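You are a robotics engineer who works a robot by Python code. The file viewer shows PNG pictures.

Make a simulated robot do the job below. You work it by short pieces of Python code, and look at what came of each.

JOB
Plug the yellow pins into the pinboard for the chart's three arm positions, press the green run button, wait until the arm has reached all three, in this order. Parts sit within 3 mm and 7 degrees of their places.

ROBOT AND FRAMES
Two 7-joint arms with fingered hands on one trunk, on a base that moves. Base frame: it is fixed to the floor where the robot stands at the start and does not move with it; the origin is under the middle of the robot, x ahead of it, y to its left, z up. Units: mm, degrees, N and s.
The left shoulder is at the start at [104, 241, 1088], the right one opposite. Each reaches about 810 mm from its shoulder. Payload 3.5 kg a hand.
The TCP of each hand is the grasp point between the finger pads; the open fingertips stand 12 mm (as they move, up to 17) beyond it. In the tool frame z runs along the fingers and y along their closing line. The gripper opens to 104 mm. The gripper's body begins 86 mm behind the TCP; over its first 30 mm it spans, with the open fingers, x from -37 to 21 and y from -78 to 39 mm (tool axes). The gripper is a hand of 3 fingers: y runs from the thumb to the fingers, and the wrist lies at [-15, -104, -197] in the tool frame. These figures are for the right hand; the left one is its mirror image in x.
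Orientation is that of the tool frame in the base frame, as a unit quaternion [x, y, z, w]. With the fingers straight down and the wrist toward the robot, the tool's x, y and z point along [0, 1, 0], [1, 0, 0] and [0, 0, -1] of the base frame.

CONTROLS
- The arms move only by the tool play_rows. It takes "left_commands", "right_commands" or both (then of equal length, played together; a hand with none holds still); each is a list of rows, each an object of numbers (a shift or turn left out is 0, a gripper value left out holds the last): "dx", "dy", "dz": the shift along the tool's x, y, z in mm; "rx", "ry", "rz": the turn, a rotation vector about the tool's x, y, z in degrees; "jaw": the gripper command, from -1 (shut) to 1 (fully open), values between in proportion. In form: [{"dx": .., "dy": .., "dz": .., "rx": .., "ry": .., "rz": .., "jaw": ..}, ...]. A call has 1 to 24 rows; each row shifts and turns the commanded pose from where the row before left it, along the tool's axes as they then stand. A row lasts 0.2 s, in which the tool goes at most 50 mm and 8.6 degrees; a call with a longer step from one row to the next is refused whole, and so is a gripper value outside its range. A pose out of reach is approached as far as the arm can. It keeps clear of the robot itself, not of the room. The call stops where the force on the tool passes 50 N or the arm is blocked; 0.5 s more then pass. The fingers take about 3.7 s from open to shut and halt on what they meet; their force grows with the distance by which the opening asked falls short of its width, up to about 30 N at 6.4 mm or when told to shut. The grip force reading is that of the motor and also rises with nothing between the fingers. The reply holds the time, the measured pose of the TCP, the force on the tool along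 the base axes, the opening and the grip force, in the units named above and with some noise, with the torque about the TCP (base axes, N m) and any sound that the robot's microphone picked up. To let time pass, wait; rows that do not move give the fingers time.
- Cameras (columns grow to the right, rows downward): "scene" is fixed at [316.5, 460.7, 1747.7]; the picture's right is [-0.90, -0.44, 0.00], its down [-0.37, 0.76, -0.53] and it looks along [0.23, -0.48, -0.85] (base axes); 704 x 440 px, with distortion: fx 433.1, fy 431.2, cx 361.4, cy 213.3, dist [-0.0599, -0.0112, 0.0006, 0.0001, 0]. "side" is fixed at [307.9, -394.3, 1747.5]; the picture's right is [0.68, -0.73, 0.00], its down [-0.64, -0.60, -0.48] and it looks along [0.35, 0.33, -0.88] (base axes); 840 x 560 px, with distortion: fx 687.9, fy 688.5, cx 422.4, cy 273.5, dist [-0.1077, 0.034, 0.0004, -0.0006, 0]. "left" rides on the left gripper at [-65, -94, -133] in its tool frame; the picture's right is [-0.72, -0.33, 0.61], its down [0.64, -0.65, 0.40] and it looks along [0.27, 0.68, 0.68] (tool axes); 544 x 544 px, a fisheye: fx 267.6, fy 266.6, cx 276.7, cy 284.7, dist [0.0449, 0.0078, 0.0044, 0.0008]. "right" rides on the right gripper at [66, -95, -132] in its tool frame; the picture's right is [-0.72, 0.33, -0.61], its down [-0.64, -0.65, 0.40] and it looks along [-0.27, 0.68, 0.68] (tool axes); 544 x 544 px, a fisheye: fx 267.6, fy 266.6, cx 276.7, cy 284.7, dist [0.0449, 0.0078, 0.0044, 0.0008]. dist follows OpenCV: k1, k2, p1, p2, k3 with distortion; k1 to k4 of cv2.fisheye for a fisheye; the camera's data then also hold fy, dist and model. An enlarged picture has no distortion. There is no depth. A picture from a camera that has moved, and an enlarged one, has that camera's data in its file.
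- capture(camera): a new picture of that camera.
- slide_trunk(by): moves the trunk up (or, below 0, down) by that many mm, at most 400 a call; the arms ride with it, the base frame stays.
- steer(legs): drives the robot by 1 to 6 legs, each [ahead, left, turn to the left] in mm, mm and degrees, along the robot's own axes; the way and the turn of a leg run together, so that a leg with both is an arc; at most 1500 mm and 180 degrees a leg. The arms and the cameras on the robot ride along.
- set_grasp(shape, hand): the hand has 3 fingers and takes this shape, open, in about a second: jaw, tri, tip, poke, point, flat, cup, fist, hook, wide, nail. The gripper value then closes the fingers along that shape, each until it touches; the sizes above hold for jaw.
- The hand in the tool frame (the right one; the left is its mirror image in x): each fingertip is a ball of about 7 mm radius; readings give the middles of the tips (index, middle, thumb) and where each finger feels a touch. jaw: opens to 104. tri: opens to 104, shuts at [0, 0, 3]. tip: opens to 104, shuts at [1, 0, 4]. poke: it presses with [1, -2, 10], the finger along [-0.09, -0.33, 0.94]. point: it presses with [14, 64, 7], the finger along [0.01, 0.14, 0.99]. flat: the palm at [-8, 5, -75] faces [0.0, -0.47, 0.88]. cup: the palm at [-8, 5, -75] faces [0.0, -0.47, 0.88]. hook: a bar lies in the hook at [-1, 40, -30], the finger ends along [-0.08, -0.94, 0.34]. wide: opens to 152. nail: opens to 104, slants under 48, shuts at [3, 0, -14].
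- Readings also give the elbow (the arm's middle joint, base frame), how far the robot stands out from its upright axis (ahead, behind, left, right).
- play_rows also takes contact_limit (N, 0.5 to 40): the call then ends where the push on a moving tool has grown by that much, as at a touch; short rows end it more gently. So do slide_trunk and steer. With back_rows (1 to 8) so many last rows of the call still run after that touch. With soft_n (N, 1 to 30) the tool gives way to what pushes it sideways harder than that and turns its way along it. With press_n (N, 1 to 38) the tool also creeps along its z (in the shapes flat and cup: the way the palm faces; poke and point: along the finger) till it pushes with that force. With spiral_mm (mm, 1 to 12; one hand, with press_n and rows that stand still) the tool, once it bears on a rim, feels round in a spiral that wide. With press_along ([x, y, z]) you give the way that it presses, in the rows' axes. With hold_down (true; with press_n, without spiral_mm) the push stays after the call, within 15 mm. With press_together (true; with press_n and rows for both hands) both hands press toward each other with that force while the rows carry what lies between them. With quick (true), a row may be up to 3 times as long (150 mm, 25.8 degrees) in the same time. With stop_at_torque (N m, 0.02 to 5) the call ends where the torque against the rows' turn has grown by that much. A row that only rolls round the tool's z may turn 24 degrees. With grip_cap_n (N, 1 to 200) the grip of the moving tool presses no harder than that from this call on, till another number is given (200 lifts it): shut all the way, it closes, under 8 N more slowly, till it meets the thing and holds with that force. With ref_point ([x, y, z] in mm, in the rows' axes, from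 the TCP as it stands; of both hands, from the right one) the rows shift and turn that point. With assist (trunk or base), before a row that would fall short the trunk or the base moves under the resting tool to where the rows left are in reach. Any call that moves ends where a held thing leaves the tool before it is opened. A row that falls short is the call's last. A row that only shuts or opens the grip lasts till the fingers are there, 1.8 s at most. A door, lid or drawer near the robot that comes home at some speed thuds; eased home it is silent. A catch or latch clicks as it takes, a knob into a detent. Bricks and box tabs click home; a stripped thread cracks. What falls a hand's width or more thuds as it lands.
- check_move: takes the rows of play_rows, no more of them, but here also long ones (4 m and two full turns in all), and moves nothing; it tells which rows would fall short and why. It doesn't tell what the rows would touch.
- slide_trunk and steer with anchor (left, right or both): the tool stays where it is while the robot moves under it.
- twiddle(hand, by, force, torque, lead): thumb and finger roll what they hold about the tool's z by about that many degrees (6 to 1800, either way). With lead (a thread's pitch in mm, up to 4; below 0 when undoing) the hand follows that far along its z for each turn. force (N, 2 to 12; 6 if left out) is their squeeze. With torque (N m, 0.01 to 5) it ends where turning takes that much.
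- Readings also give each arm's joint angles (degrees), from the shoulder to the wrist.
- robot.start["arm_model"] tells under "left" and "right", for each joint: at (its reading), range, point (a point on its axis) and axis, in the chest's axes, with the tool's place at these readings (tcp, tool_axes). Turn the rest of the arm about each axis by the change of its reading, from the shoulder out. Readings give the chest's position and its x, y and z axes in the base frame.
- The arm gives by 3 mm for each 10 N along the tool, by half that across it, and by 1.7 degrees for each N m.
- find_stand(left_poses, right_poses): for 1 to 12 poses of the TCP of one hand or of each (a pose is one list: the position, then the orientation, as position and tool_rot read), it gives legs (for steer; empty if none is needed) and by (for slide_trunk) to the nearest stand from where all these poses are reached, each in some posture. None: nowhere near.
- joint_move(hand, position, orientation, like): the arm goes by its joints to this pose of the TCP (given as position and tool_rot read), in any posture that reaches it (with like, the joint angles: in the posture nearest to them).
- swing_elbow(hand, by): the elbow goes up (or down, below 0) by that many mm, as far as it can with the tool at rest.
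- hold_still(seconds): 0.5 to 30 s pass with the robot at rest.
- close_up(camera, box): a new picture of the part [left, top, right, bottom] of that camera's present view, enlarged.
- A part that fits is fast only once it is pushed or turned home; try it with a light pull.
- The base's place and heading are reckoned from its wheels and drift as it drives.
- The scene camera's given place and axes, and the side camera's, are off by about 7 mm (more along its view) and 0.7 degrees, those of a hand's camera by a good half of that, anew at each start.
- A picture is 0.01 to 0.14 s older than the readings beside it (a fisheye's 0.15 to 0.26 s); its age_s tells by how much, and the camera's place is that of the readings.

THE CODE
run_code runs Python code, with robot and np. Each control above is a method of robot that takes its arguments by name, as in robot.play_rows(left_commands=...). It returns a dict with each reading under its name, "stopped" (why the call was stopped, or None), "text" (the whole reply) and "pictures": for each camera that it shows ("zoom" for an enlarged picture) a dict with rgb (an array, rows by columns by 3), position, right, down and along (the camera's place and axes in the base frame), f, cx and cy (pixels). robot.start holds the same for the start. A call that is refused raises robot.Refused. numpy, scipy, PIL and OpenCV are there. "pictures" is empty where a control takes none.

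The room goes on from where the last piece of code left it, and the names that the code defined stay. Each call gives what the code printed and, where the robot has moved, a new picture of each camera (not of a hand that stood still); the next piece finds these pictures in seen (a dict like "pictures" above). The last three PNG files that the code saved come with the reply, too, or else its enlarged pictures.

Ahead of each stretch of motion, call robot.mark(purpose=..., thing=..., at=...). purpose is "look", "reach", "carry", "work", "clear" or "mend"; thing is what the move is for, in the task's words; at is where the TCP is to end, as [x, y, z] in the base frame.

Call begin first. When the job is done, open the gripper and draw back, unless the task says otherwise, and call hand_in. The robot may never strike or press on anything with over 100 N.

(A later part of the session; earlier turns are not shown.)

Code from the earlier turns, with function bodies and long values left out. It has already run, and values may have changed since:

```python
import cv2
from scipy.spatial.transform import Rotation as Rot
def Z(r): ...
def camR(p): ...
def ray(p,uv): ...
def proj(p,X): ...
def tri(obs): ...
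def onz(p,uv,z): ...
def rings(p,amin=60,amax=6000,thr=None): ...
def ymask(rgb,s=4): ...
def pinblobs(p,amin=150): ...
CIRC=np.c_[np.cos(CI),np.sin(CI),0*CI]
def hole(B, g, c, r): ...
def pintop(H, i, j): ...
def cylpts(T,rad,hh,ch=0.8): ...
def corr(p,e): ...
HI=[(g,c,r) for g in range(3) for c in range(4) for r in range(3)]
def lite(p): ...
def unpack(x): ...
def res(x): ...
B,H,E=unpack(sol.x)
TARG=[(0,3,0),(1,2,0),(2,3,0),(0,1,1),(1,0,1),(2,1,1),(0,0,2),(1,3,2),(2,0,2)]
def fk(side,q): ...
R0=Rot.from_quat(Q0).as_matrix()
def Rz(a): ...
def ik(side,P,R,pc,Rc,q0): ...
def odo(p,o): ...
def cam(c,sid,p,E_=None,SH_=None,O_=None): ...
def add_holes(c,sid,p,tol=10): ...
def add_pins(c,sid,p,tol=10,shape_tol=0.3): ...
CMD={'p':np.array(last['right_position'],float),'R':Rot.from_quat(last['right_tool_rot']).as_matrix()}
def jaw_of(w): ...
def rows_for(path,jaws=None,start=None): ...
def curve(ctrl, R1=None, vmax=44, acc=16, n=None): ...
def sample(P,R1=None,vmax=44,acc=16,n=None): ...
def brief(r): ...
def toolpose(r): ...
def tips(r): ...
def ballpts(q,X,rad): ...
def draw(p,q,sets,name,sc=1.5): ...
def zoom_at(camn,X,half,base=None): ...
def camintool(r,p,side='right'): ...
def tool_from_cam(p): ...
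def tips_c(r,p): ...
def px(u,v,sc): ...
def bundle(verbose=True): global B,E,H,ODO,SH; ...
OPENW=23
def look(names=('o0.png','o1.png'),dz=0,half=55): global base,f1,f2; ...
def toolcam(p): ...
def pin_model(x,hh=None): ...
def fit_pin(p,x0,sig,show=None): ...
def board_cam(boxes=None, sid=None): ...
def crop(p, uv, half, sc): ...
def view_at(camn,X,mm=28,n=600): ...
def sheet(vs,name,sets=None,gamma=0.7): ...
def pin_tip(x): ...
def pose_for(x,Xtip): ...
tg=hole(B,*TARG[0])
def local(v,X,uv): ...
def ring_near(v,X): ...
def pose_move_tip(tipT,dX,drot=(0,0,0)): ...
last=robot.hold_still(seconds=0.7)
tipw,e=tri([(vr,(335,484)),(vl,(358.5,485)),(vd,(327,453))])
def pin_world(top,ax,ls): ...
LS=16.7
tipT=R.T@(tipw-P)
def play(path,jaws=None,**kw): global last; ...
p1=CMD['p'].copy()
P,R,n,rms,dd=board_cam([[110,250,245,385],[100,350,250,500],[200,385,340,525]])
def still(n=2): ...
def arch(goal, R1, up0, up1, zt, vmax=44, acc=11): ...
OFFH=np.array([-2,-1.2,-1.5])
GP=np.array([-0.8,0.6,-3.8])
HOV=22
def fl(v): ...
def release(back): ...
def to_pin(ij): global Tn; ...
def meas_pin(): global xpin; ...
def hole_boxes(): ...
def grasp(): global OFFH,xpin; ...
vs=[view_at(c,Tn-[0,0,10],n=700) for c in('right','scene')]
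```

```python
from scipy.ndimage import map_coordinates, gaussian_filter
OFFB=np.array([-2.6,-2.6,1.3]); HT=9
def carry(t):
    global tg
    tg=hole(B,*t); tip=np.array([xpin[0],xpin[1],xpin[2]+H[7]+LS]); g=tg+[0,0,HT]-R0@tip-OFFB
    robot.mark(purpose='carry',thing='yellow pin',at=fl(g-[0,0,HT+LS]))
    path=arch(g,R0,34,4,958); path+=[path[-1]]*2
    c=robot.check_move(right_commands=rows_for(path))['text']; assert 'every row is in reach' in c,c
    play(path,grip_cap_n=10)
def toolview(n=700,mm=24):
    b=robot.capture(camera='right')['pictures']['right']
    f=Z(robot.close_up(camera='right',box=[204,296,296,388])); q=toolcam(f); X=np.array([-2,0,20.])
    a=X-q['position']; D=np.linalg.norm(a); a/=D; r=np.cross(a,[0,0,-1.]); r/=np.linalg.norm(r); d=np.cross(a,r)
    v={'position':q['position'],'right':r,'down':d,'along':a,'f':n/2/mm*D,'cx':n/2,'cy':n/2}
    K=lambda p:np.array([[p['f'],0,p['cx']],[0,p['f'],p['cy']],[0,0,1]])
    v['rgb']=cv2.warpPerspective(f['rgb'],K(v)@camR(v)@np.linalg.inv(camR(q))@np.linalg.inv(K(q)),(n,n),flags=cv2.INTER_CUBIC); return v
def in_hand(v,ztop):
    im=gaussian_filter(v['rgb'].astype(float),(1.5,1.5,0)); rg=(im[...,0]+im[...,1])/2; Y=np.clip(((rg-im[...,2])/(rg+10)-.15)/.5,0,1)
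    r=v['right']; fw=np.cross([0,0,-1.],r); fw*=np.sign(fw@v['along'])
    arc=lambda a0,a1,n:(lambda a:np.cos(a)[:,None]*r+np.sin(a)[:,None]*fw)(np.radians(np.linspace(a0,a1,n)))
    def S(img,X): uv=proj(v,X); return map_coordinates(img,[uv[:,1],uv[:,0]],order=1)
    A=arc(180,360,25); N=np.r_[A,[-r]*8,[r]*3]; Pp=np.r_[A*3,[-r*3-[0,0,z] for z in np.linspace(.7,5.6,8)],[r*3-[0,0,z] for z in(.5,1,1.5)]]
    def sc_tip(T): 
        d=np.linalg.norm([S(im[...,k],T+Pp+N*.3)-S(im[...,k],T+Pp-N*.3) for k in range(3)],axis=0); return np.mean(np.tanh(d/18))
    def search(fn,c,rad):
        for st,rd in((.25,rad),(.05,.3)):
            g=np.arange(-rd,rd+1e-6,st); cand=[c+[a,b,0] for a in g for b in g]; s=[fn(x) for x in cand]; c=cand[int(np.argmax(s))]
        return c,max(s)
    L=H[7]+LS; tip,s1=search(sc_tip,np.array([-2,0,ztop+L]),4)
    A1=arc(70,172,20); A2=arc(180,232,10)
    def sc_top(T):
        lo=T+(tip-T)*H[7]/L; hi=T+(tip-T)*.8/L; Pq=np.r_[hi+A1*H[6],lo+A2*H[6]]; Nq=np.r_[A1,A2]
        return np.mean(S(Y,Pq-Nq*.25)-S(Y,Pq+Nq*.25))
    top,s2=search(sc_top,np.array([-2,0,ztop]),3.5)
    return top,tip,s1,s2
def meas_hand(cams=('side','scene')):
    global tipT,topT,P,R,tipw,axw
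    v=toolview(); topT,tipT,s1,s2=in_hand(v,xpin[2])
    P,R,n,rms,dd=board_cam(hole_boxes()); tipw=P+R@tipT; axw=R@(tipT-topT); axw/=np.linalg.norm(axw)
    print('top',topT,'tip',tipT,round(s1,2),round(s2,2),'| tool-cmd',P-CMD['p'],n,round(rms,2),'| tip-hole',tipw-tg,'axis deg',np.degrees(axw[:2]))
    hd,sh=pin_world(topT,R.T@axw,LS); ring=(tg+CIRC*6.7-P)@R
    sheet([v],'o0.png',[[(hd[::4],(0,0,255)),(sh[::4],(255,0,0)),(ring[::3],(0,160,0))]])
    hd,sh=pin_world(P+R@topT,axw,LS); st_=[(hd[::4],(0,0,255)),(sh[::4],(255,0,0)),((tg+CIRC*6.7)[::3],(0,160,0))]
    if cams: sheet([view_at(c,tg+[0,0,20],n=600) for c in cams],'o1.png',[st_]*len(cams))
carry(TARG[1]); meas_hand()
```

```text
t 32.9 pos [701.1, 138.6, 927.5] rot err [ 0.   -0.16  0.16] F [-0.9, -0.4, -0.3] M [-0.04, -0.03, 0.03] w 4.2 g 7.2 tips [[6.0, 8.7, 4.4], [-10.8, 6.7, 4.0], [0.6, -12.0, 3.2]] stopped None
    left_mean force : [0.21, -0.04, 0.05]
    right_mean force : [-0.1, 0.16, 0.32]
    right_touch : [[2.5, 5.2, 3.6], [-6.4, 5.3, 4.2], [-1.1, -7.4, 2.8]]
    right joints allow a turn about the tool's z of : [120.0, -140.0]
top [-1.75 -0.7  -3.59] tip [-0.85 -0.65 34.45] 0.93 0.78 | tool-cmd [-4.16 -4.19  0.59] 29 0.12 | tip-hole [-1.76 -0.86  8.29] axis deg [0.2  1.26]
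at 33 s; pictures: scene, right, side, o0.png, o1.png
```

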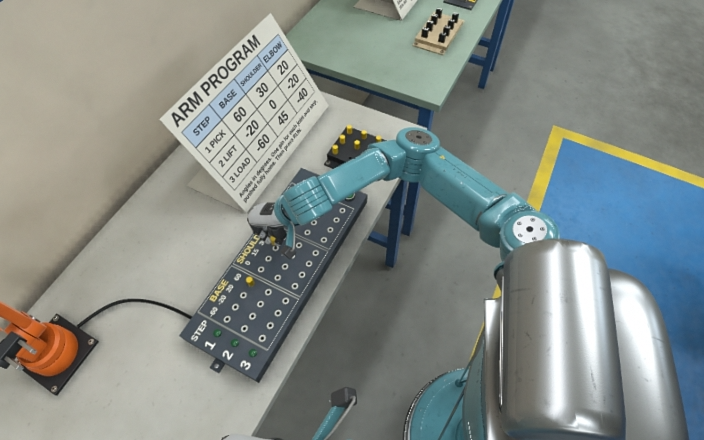

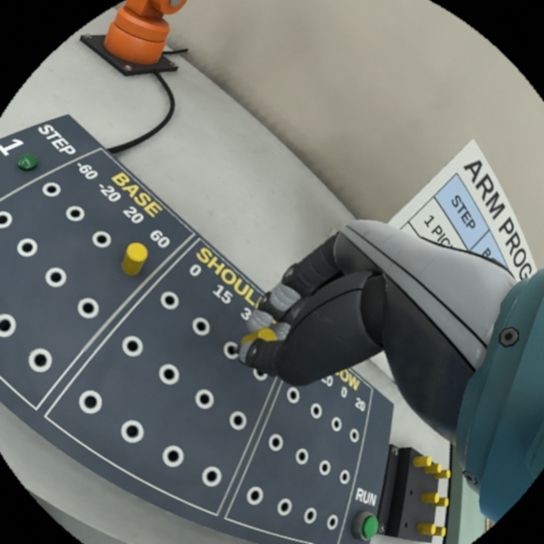

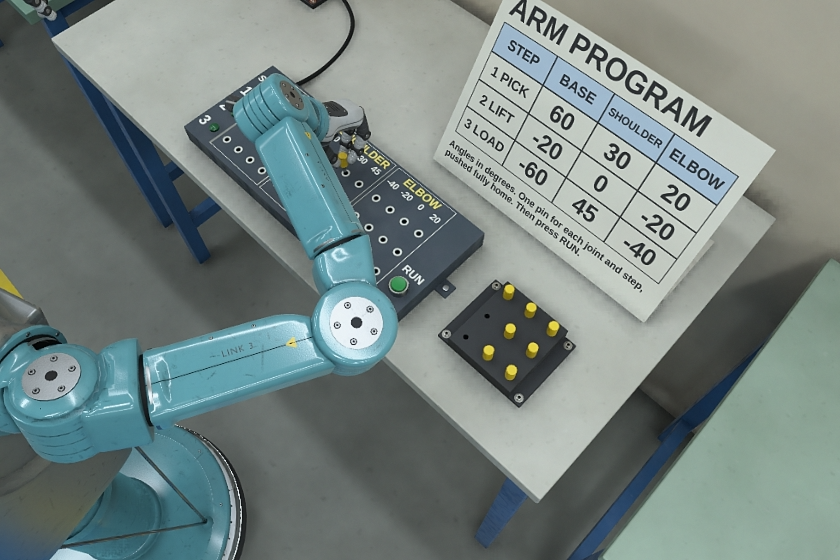

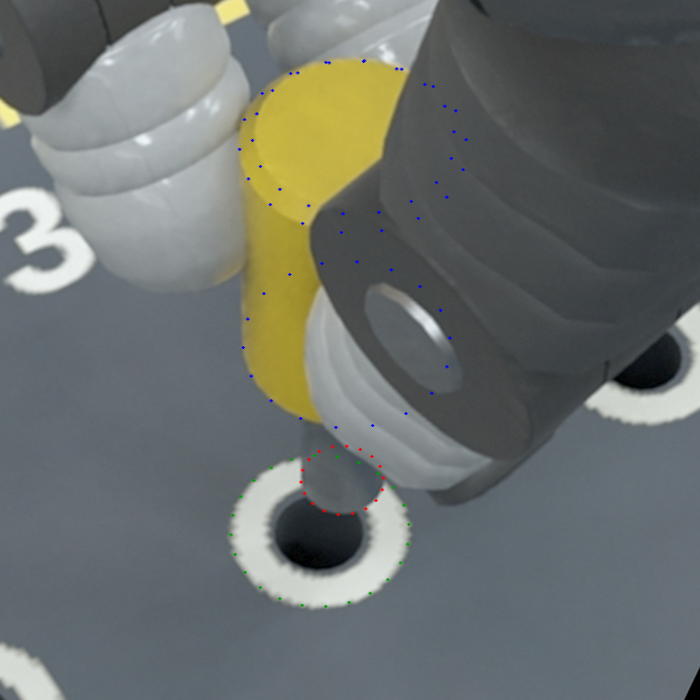

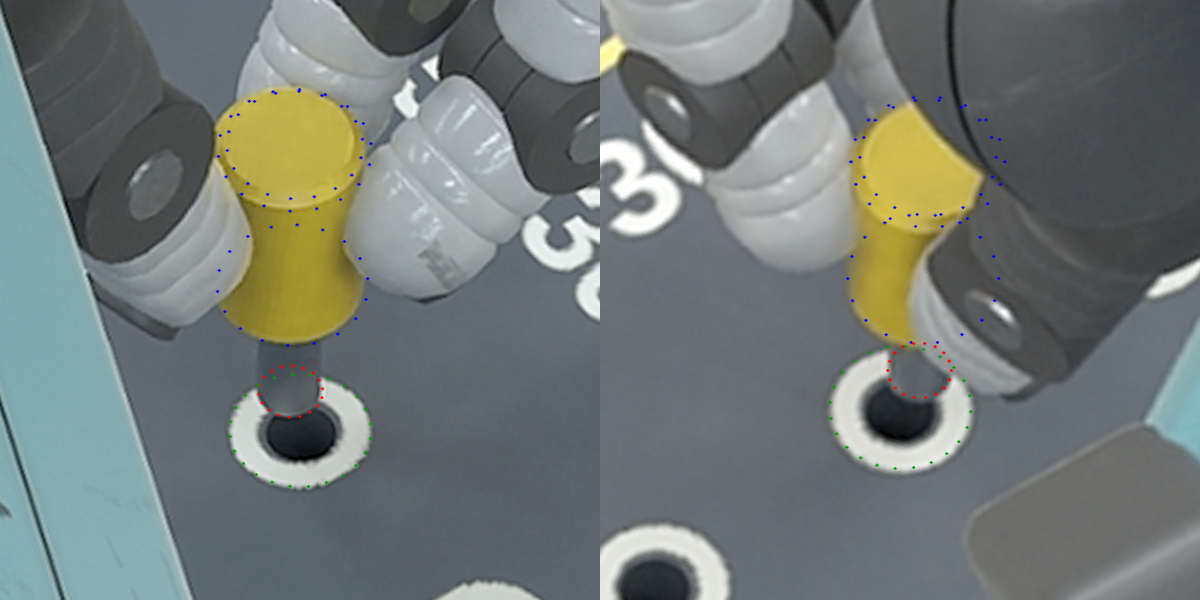

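```python
def aim(h):
    drot=np.degrees(np.cross(axw,[0,0,-1.]))
    return pose_move_tip(tipT,tg+[0,0,h]-tipw,drot if np.linalg.norm(drot)>.8 else (0,0,0))
def approach(h=2.0):
    g,Rn=aim(h); dz=CMD['p'][2]-g[2]
    path=curve([g+[0,0,dz*.6],g],Rn,vmax=4,acc=3); play(path+[path[-1]]*2)
print('reading-cmd',np.array(last['right_position'])-CMD['p'])
approach(); meas_hand(('side',)); print('reading-cmd',np.array(last['right_position'])-CMD['p'])
```

```text
reading-cmd [-1.95 -2.45  0.16]
t 34.0 pos [703.5, 141.4, 922.6] rot err [-1.13  0.16 -0.32] F [-0.5, 0.1, 0.1] M [-0.02, 0.03, 0.0] w 4.2 g 7.0 tips [[6.0, 8.7, 4.4], [-10.8, 6.7, 4.0], [0.6, -12.0, 3.2]] stopped None
    left_mean force : [-0.36, -0.13, -0.23]
    right_mean force : [0.36, 0.04, -0.15]
    right_touch : [[2.5, 5.2, 4.2], [-7.5, 5.2, 4.3], [-0.2, -7.6, 3.4]]
    right joints allow a turn about the tool's z of : [120.0, -140.0]
top [-1.75 -0.65 -3.59] tip [-0.8  -0.85 34.45] 0.94 0.77 | tool-cmd [-2.29 -3.01  1.09] 25 0.07 | tip-hole [1.7  1.31 2.5 ] axis deg [-0.29  0.2 ]
reading-cmd [-1.42 -1.26  1.57]
at 34 s; pictures: scene, right, side, o0.png, o1.png
```

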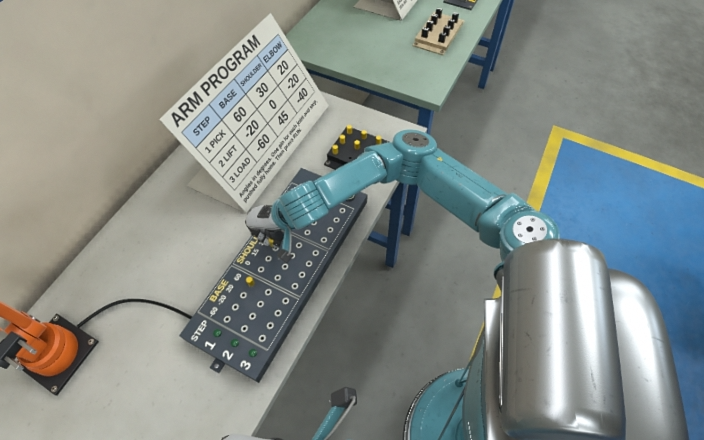

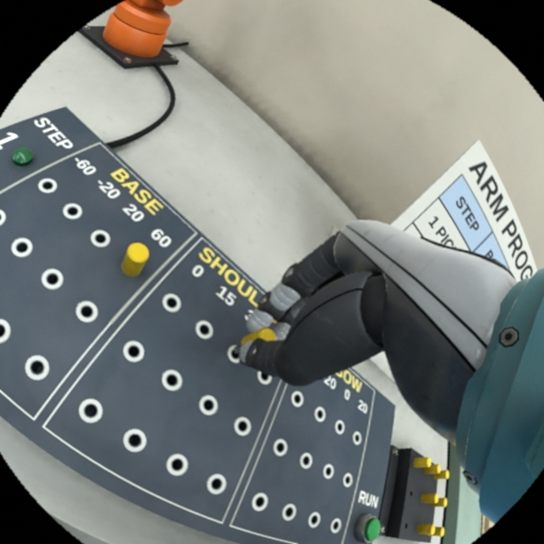

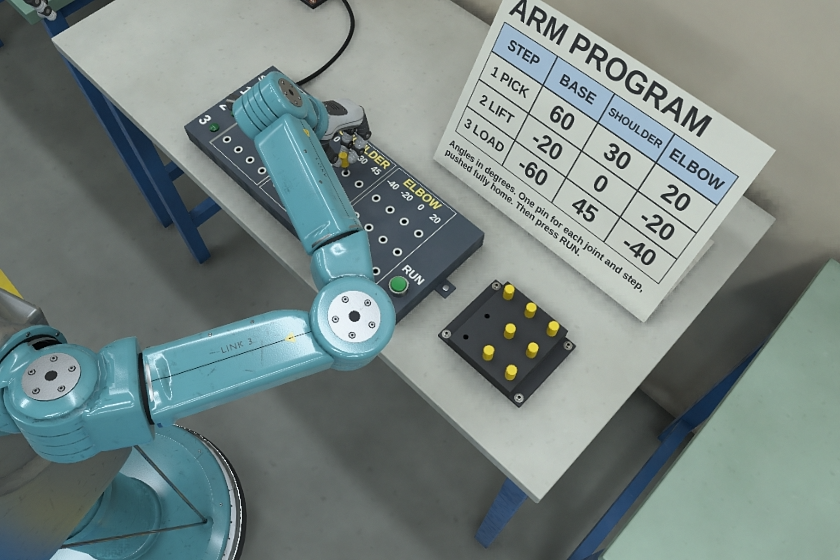

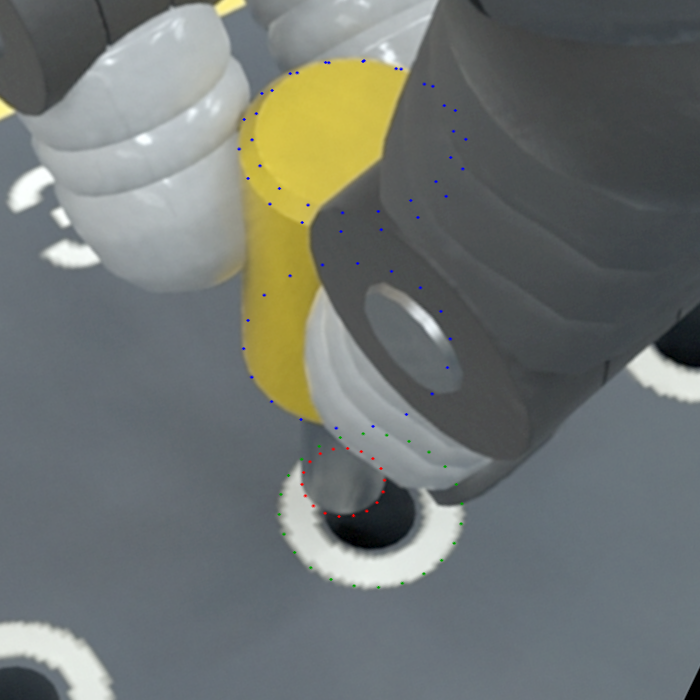

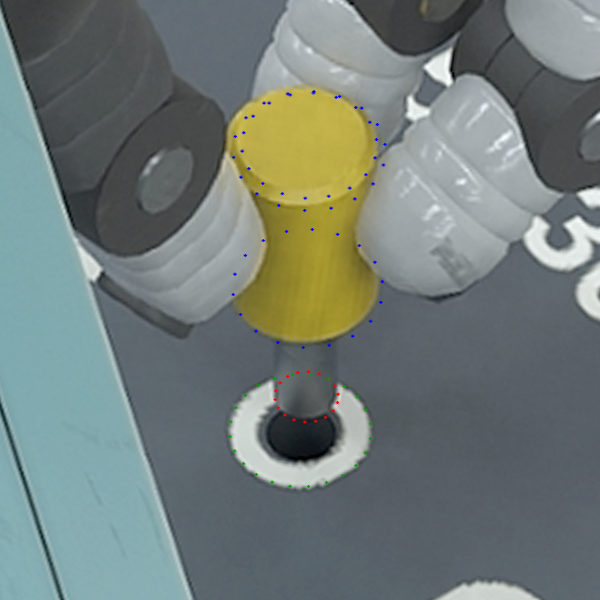

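```python
def insert(bias=(0,0)):
    global P,R
    d=tg-tipw; p1=CMD['p']+[d[0]+bias[0],d[1]+bias[1],0]; h=-d[2]; Rr=CMD['R']
    robot.mark(purpose='work',thing='yellow pin',at=fl(p1-[0,0,h+LS]))
    zs=[.3,max(.6,h-1.2),h+.5,h+2.2,h+4.5,h+7.5,h+11,h+14]
    r=play([(p1-[0,0,z],Rr) for z in zs],contact_limit=3.5)
    if r['stopped']: return False
    if r['right_wrist_force'][2]>2.5: return False
    r=play([(p1-[0,0,h+z],Rr) for z in (16.5,18.5,20,21,21,21)],contact_limit=7)
    P,R,n,rms,dd=board_cam(hole_boxes()); print('tool-cmd',P-CMD['p'],'tip-hole',P+R@tipT-tg)
    return True
def seat_view(cams=('right','side'),name='o1.png'):
    st_=[(cylpts(tg+[0,0,H[7]],H[6],H[7])[::4],(0,0,255))]
    sheet([view_at(c,tg+[0,0,12],n=600) for c in cams],name,[st_ if c in('side','scene') else [] for c in cams])
print(insert((.2,-.2))); seat_view()
```

```text
t 36.0 pos [701.6, 139.4, 906.3] rot err [-1.05 -0.08 -0.16] F [1.1, -0.4, 0.0] M [0.0, 0.0, 0.01] w 4.2 g 6.9 tips [[6.5, 8.8, 4.4], [-10.8, 6.7, 4.0], [0.6, -12.0, 3.2]] stopped None
    right_touch : [[3.0, 4.9, 3.9], [-7.1, 4.8, 3.5], [-1.0, -6.8, 2.2]]
    right joints allow a turn about the tool's z of : [120.0, -140.0]
t 37.4 pos [702.1, 138.2, 902.2] rot err [-0.97 -0.16 -0.32] F [0.1, 1.4, 5.4] M [0.0, -0.02, 0.01] w 4.0 g 9.8 tips [[6.6, 8.1, 4.2], [-10.8, 6.7, 4.0], [0.6, -12.0, 3.2]] stopped None
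    left_mean force : [-0.22, 0.45, -0.03]
    right_mean force : [-0.32, 0.88, 5.31]
    right_touch : [[2.6, 4.6, 3.3], [-7.4, 4.5, 3.8], [-0.3, -6.7, 3.0]]
    right joints allow a turn about the tool's z of : [120.0, -140.0]
tool-cmd [-2.82 -2.87  3.97] tip-hole [ -0.22   0.04 -18.13]
True
at 37 s; pictures: scene, right, side, o1.png
```

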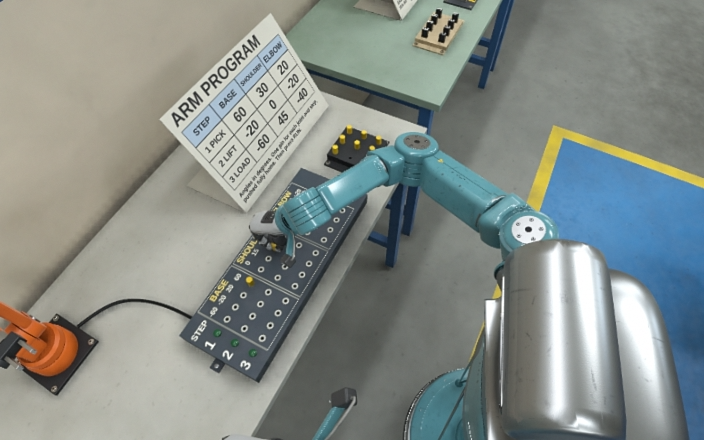

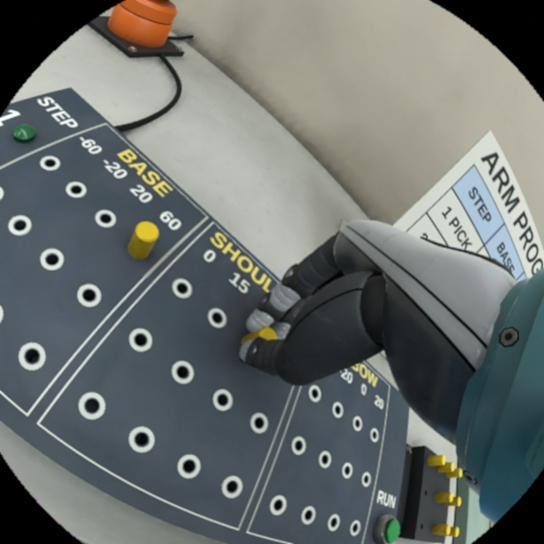

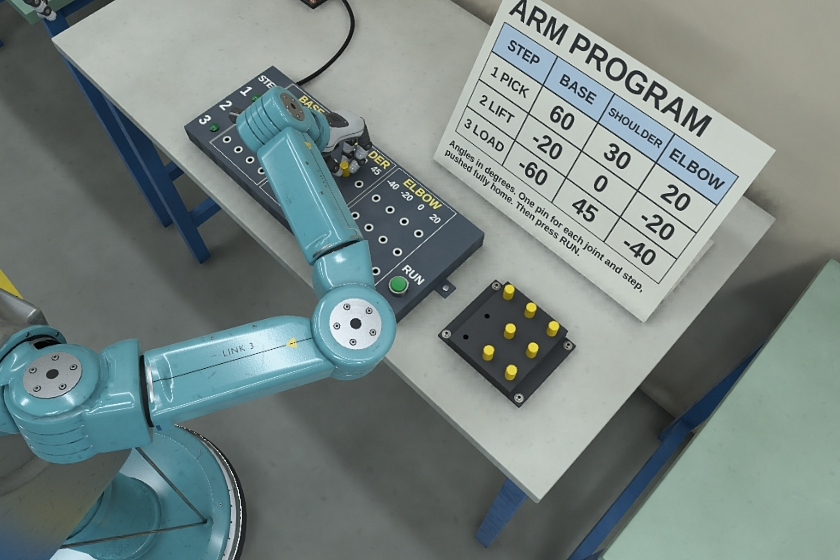

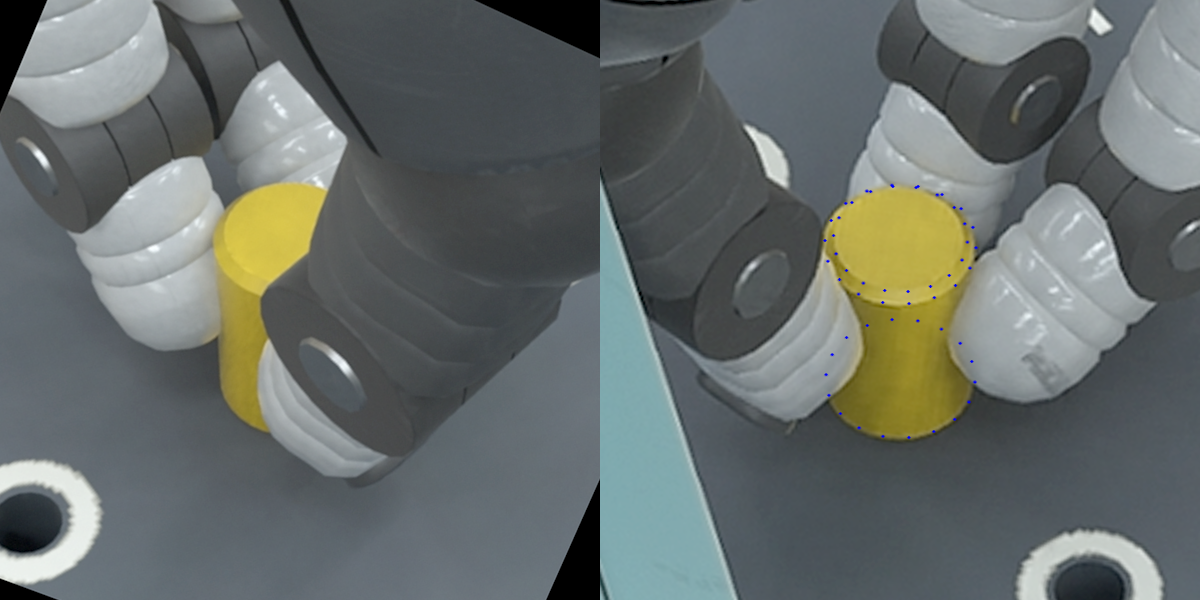

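```python
GP=np.array([-1.4,-.3,-3.7])
def meas_pin(show='o0.png'):
    global xpin,P,R
    P,R,n,rms,dd=board_cam(hole_boxes()); x0=np.r_[R.T@(Tn-P),0,0]
    xpin,fr=fit_pin(zoom_at('right',Tn-[0,0,8],48),x0,[2,2,.15,.2,.2],show)
    print('tool-cmd',P-CMD['p'],n,round(rms,2),'rot',np.degrees(Rot.from_matrix(R@R0.T).as_rotvec()),'pin expected',x0[:3],'seen',xpin[:3],round(fr,2))
    assert fr>.55 and np.abs(xpin[:3]-x0[:3]).max()<2
def grasp():
    global OFFH
    off=.75*OFFH+.25*(P-CMD['p']); goal=P+R@(xpin[:3]-GP)-off; h=CMD['p'][2]-goal[2]
    path=curve([goal+[0,0,h*.75],goal+[0,0,h*.4],goal],vmax=9,acc=4); play(path+[path[-1]])
    meas_pin(None); OFFH=.5*OFFH+.5*(P-CMD['p'])
    assert np.abs(xpin[:3]-GP).max()<1.6
    play([(CMD['p'],CMD['R'])],-1,grip_cap_n=10)
def brief(r):
    print('t',r['clock'],'pos',r['right_position'],'F',r.get('right_mean force',r['right_wrist_force']),'w',r['right_gripper_width'],'g',r['right_finger_force'],'tips',r['right_fingertips'],'touch',len([t for t in r.get('right_touch',[]) if t]),'stopped',r['stopped'])
    for k in r:
        if k not in robot.start and not k.startswith(('left_mean','right_mean','right_touch','right joints allow')): print('   ',k,':',r[k])
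release(2.8); assert last['right_gripper_width']>20
to_pin((1,1)); meas_pin(); grasp()
sheet([view_at(c,Tn-[0,0,10],n=600) for c in('right','scene')],'o1.png')
```

```text
t 39.1 pos [702.0, 138.1, 902.2] F [0.5, 0.2, -1.1] w 20.9 g 0.0 tips [[5.8, 19.2, 5.5], [-11.6, 19.4, 4.1], [-0.4, -19.7, 2.8]] touch 0 stopped None
t 42.6 pos [713.3, -181.9, 915.9] F [-0.21, -0.25, -0.05] w 21.3 g 0.1 tips [[5.8, 19.2, 5.5], [-11.6, 19.4, 4.1], [-0.4, -19.7, 2.8]] touch 0 stopped None
tool-cmd [-4.5  -5.9   0.22] 4 0.03 rot [ 0.22 -0.   -0.11] pin expected [ 2.35  1.72 17.27] seen [ 2.37  1.34 17.49] 0.98
t 44.0 pos [713.5, -179.3, 894.6] F [-0.4, 0.2, 0.9] w 21.3 g 0.1 tips [[5.8, 19.2, 5.5], [-11.6, 19.4, 4.1], [-0.4, -19.7, 2.8]] touch 0 stopped None
tool-cmd [-3.38 -4.43  1.12] 6 0.04 rot [ 0.12  0.05 -0.11] pin expected [-0.03  0.48 -3.79] seen [-0.29  0.42 -3.45] 0.86
t 45.5 pos [713.9, -178.8, 894.7] F [0.23, 0.24, 0.26] w 1.9 g 7.5 tips [[6.3, 8.1, 4.8], [-11.7, 8.0, 3.8], [-2.2, -12.0, 3.9]] touch 3 stopped None
at 46 s; pictures: scene, right, side, o0.png, o1.png
```

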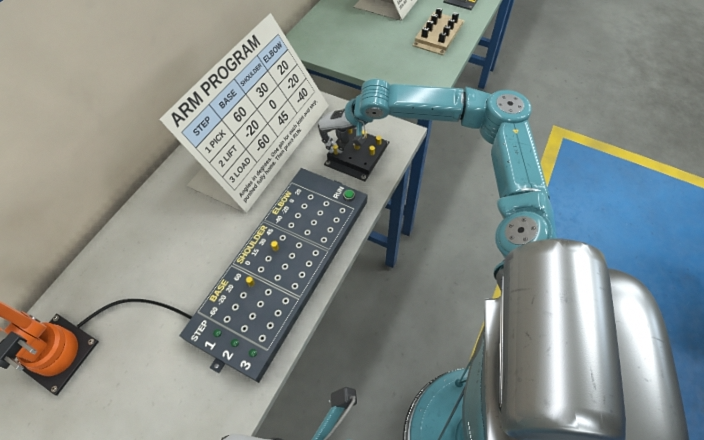

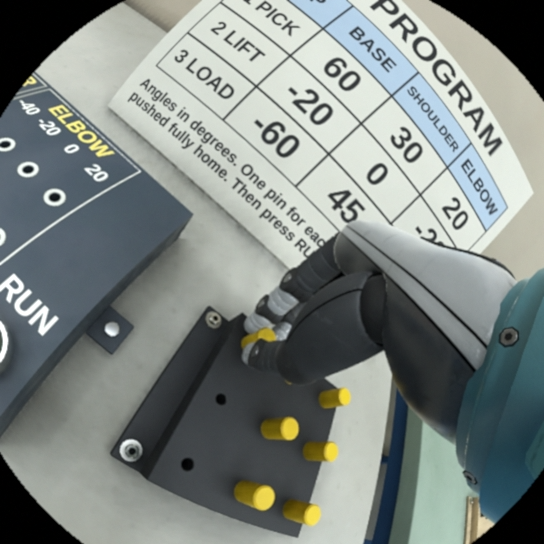

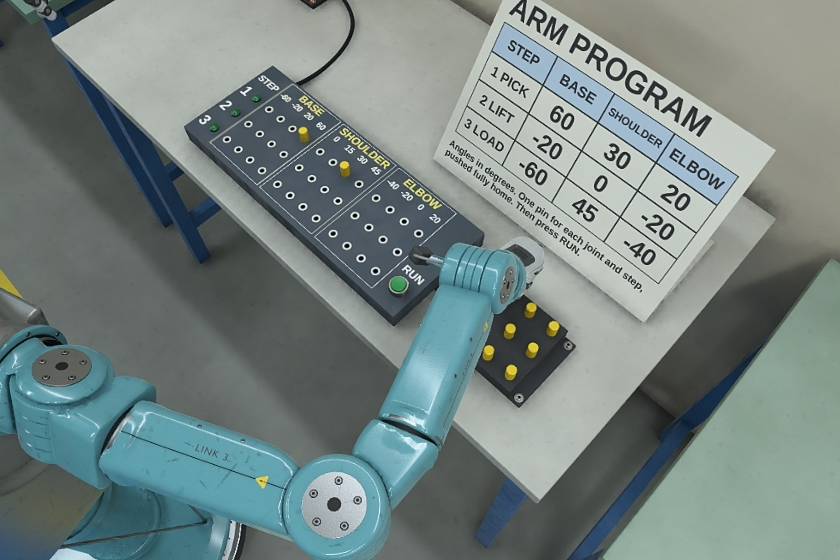

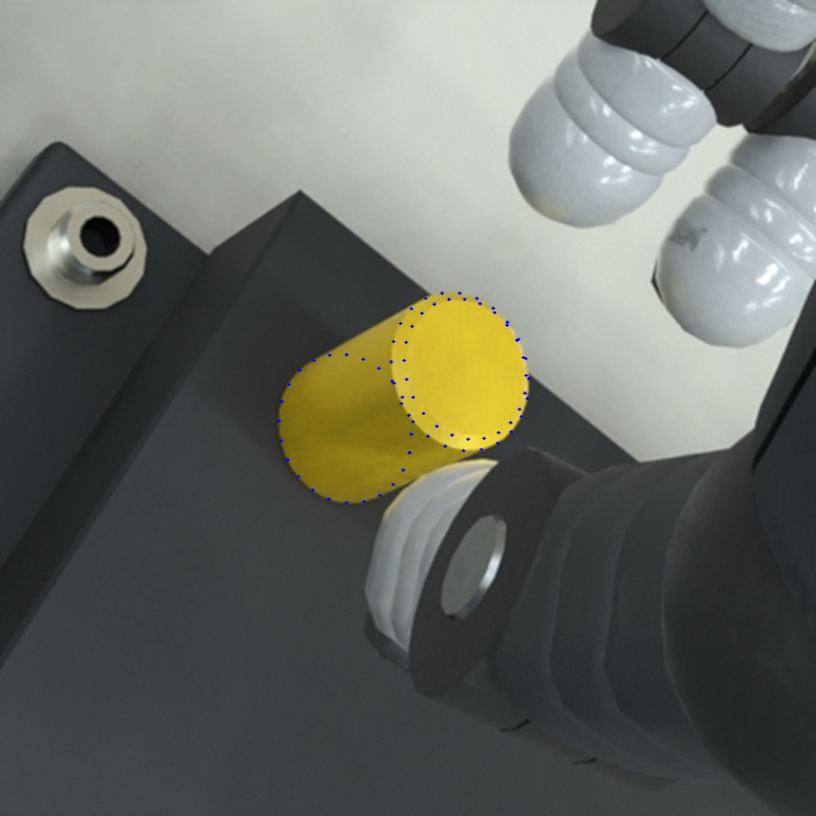

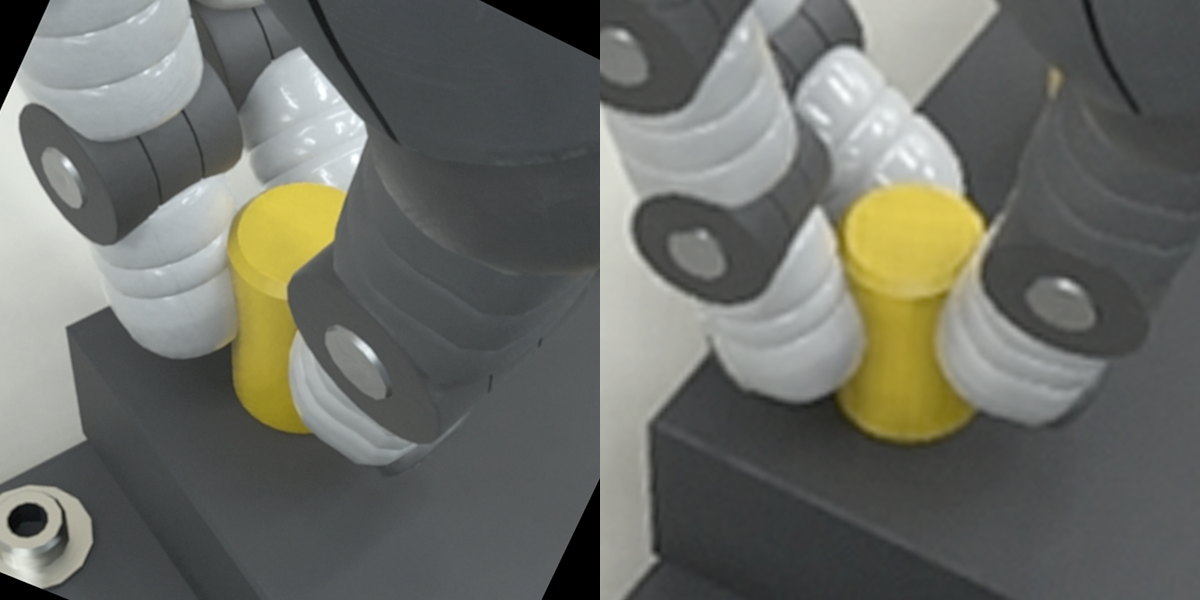

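```python
SET=np.array([1.2,1.1,.4]); HT=8
def approach(h=2.0):
    g,Rn=aim(h); g=g-SET; dz=CMD['p'][2]-g[2]
    path=curve([g+[0,0,dz*.6],g],Rn,vmax=4,acc=3); play(path+[path[-1]]*2)
OFFB=P-CMD['p']+[0,-.5,0]
carry(TARG[2]); meas_hand(None)
assert np.abs((tipw-tg)[:2]).max()<6 and np.degrees(np.abs(axw[:2])).max()<7
approach(); meas_hand()
```

```text
t 48.6 pos [698.9, -16.9, 927.8] F [0.11, 0.2, -0.35] w 1.1 g 10.0 tips [[6.3, 8.1, 4.8], [-11.2, 7.4, 3.8], [-0.1, -12.9, 3.5]] touch 3 stopped None
top [-1.85 -0.35 -3.45] tip [-0.6  -4.05 34.59] 1.0 0.58 | tool-cmd [-3.37 -1.73  0.96] 21 0.11 | tip-hole [-4.43  2.98  7.84] axis deg [-5.51  2.02]
t 49.7 pos [698.8, -20.1, 922.7] F [0.09, -0.26, 0.58] w 1.1 g 10.2 tips [[6.3, 8.1, 4.8], [-11.2, 7.4, 3.8], [-0.1, -12.9, 3.5]] touch 3 stopped None
top [-1.85 -0.4  -3.45] tip [-2.75 -1.2  34.59] 0.77 0.83 | tool-cmd [-2.83 -2.34  1.35] 19 0.13 | tip-hole [ 2.17 -3.86  2.34] axis deg [ 4.31 -3.23]
at 50 s; pictures: scene, right, side, o0.png, o1.png
```

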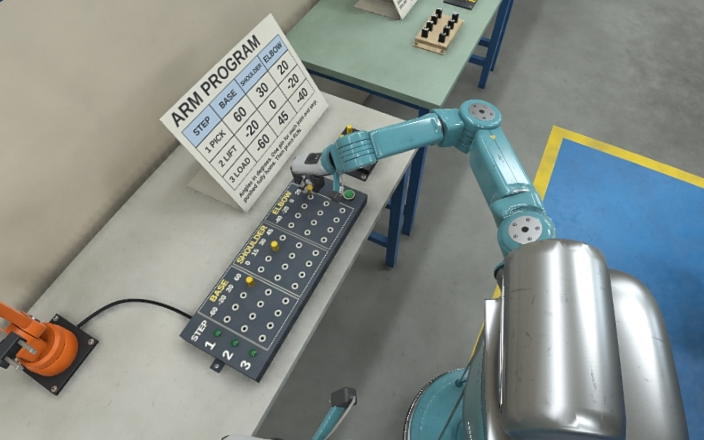

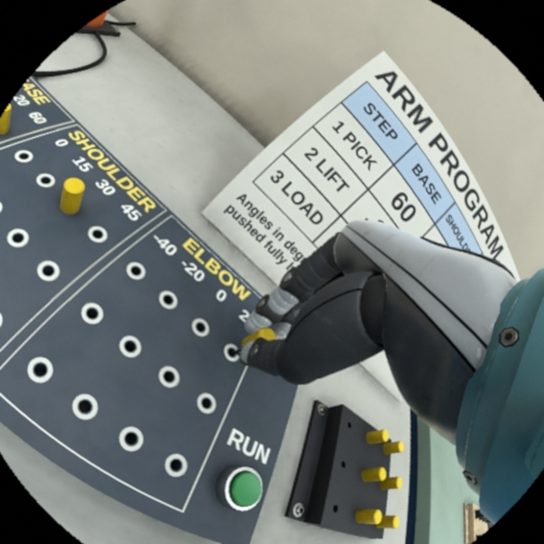

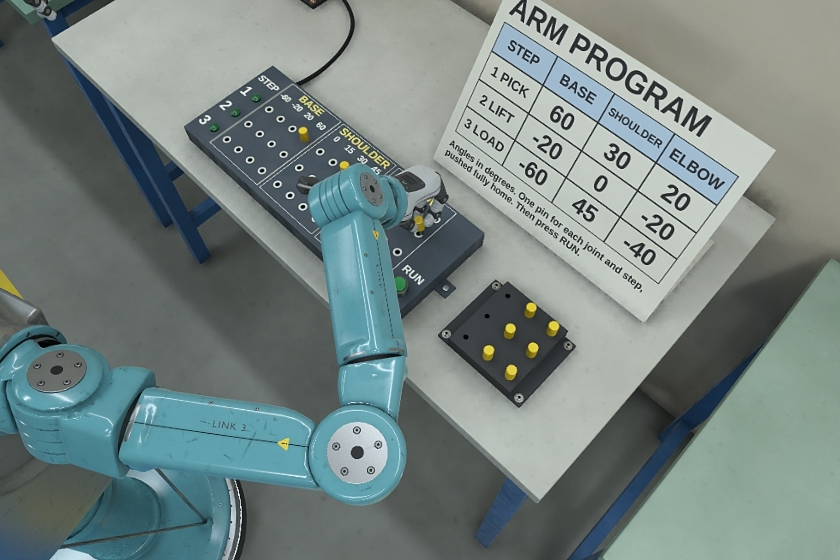

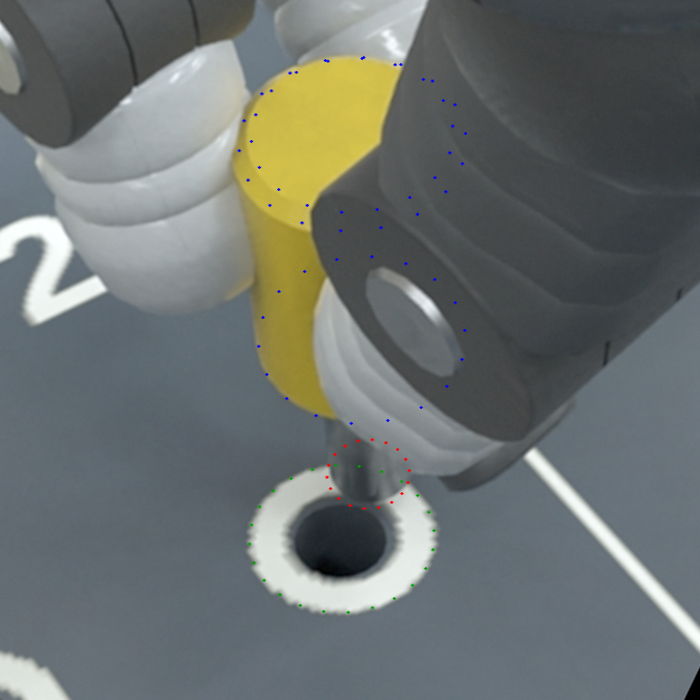

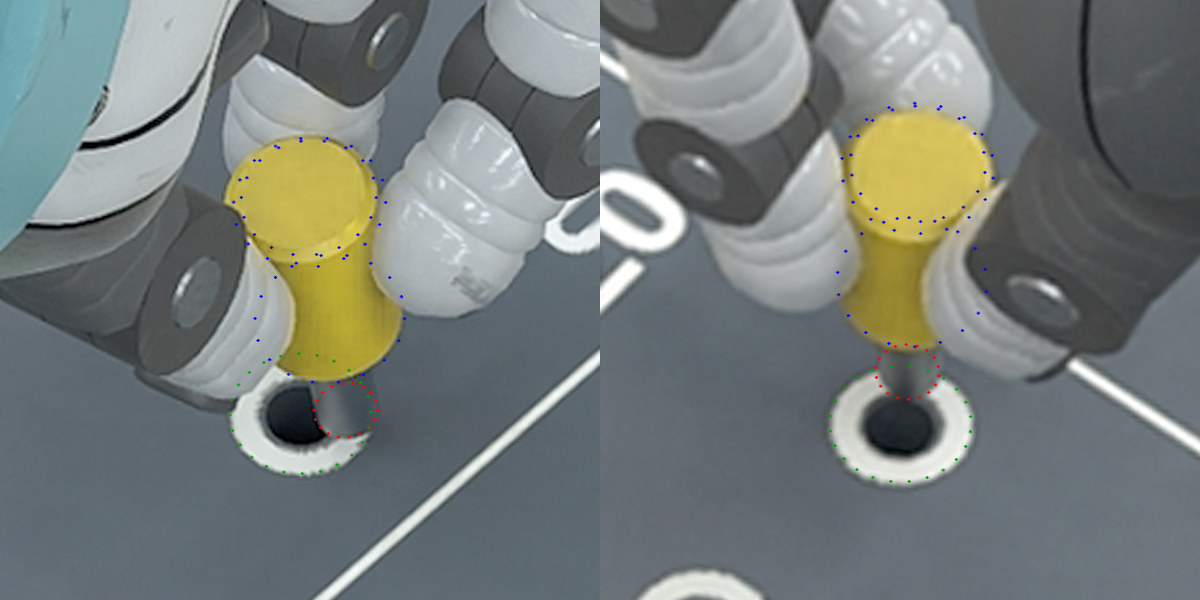

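```python
def in_hand(v,ztop):
    im=gaussian_filter(v['rgb'].astype(float),(1.5,1.5,0)); rg=(im[...,0]+im[...,1])/2; Y=np.clip(((rg-im[...,2])/(rg+10)-.08)/.5,0,1); G=im.mean(2)
    bg=np.median(G[560:690,20:680])
    r=v['right']; fw=np.cross([0,0,-1.],r); fw*=np.sign(fw@v['along'])
    arc=lambda a0,a1,n:(lambda a:np.cos(a)[:,None]*r+np.sin(a)[:,None]*fw)(np.radians(np.linspace(a0,a1,n)))
    def S(img,X): uv=proj(v,X); return map_coordinates(img,[uv[:,1],uv[:,0]],order=1)
    def search(fn,c,rad):
        for st,rd in((.25,rad),(.05,.3)):
            g=np.arange(-rd,rd+1e-6,st); cand=[c+[a,b,0] for a in g for b in g]; s=[fn(x) for x in cand]; c=cand[int(np.argmax(s))]
        return c,max(s)
    L=H[7]+LS; A1=arc(70,178,22); A2=arc(180,245,14)
    e=lambda C,A:np.mean(S(Y,C+A*(H[6]-.25))-S(Y,C+A*(H[6]+.25)))
    hi,s2=search(lambda C:e(C,A1),np.array([-2,0,ztop+.8]),3.5)
    lo,s3=search(lambda C:e(C,A2),np.array([-2,0,ztop+H[7]]),3.5)
    guess=hi+(lo-hi)*(L-.8)/(H[7]-.8)
    A=arc(180,360,21); zl=np.linspace(.7,6.3,12); N=np.r_[A,[-r]*12,[r]*2]; Pp=np.r_[A*3,[-r*3-[0,0,z] for z in zl],[r*3-[0,0,z] for z in(.5,1)]]
    def sc_tip(T):
        d=np.linalg.norm([S(im[...,k],T+Pp+N*.25)-S(im[...,k],T+Pp-N*.25) for k in range(3)],axis=0)
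        ins=S(G,T+Pp-N*.9); ok=(ins>.5*bg)&(ins<1.9*bg)
        return np.mean((np.tanh(d/14)+d/600)*ok)
    tip,s1=search(sc_tip,guess,1.5)
    print('tip from head alone',guess,round(s3,2))
    return hi-(tip-hi)*.8/(L-.8),tip,s1,s2
meas_hand()
axw=axw+np.radians([.3,-.3,0])
robot.mark(purpose='mend',thing='yellow pin',at=fl(aim(2.3)[0]))
assert np.linalg.norm(tipT[:2]-[-2.75,-1.2])<.6
g,Rn=aim(2.3); path=curve([g],Rn,vmax=4,acc=3,n=3); play(path+[path[-1]]*2); meas_hand()
```

```text
tip from head alone [-2.85 -1.12 34.59] 0.95
top [-1.82 -0.29 -3.45] tip [-3.1  -0.77 34.59] 0.83 0.9 | tool-cmd [-2.82 -2.34  1.35] 19 0.13 | tip-hole [ 2.6  -4.2   2.38] axis deg [ 4.8  -3.79]
t 50.8 pos [699.0, -20.1, 920.7] F [0.22, -0.4, 0.12] w 1.1 g 10.2 tips [[6.3, 8.1, 4.8], [-11.2, 7.8, 4.7], [-0.1, -12.9, 3.5]] touch 3 stopped None
tip from head alone [-2.66 -1.17 34.59] 0.97
top [-1.73 -0.34 -3.45] tip [-2.76 -0.97 34.59] 1.15 0.91 | tool-cmd [-2.56 -3.18  0.16] 19 0.07 | tip-hole [ 0.02 -0.56  1.13] axis deg [-0.6   0.56]
at 51 s; pictures: scene, right, side, o0.png, o1.png
```

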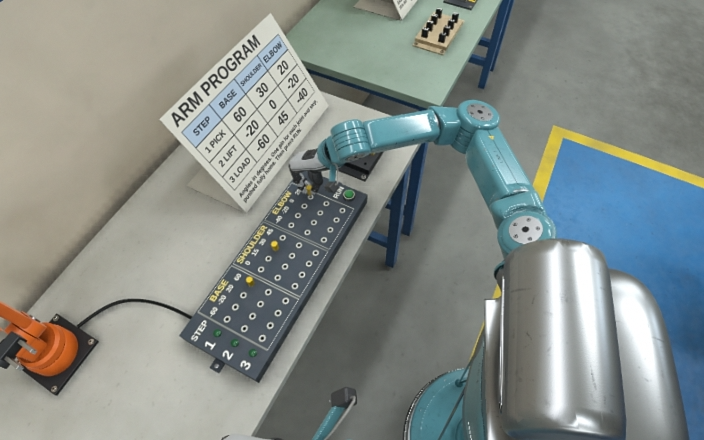

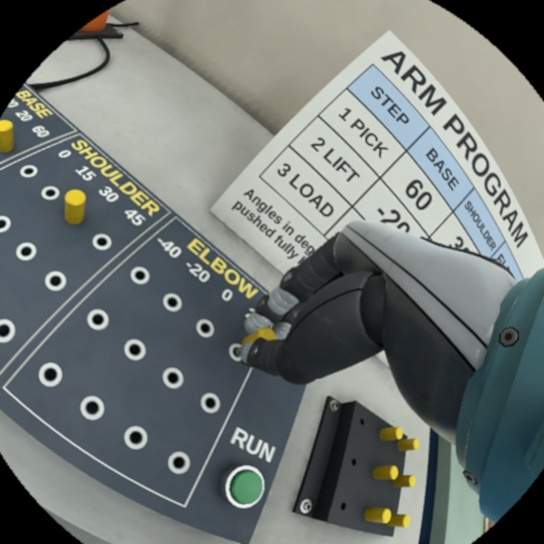

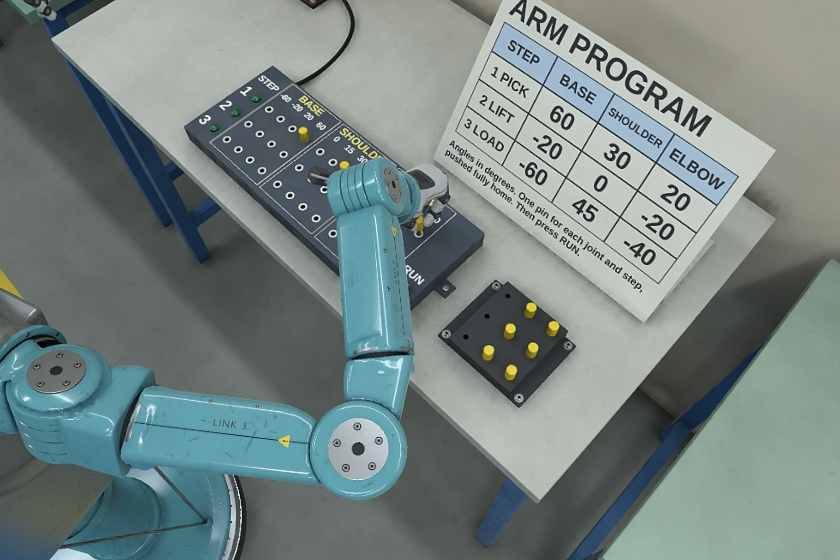

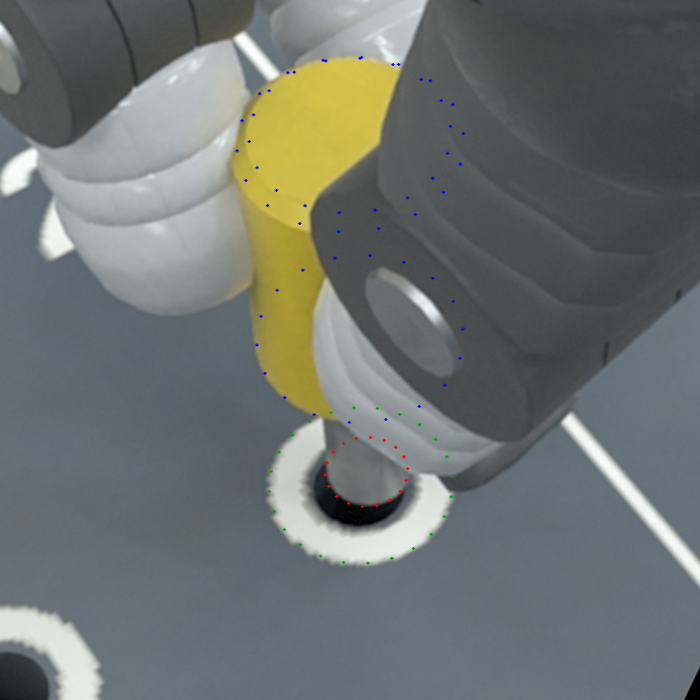

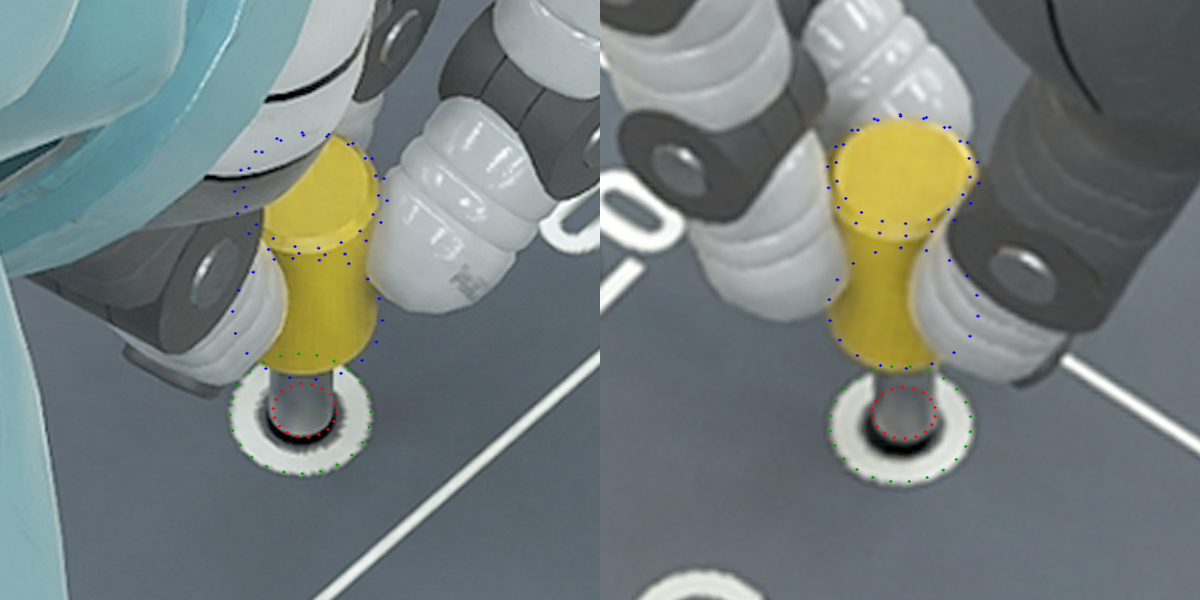

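```python
def insert(bias=(0,0)):
    global P,R
    d=tg-tipw; p1=CMD['p']+[d[0]+bias[0],d[1]+bias[1],0]; h=-d[2]; Rr=CMD['R']
    robot.mark(purpose='work',thing='yellow pin',at=fl(p1-[0,0,h+LS]))
    zs=([.3] if h>1.6 else [])+[max(.4,h-1.2),h+.5,h+2.2,h+4.5,h+7.5,h+11,h+14]
    r=play([(p1-[0,0,z],Rr) for z in zs],contact_limit=3.5)
    if r['stopped'] or r['right_wrist_force'][2]>2.5: return False
    r=play([(p1-[0,0,h+z],Rr) for z in (16.5,18.5,20,21,21,21)],contact_limit=7)
    P,R,n,rms,dd=board_cam(hole_boxes()); print('tool-cmd',P-CMD['p'],'tip-hole',P+R@tipT-tg)
    return True
print(insert((.1,-.3))); seat_view(('right','side','scene'))
```

```text
t 52.6 pos [698.8, -19.2, 905.4] F [-0.4, -0.1, 0.8] w 1.1 g 9.6 tips [[6.3, 8.1, 4.8], [-11.2, 7.8, 4.7], [-0.1, -12.9, 3.5]] touch 3 stopped None
t 54.0 pos [701.0, -19.5, 902.5] F [-0.23, -0.33, 3.46] w 1.1 g 9.7 tips [[6.3, 8.1, 4.8], [-11.2, 7.8, 4.7], [-0.1, -12.9, 3.5]] touch 3 stopped None
tool-cmd [-2.13 -2.89  3.52] tip-hole [  0.66  -0.05 -17.64]
True
at 54 s; pictures: scene, right, side, o1.png
```

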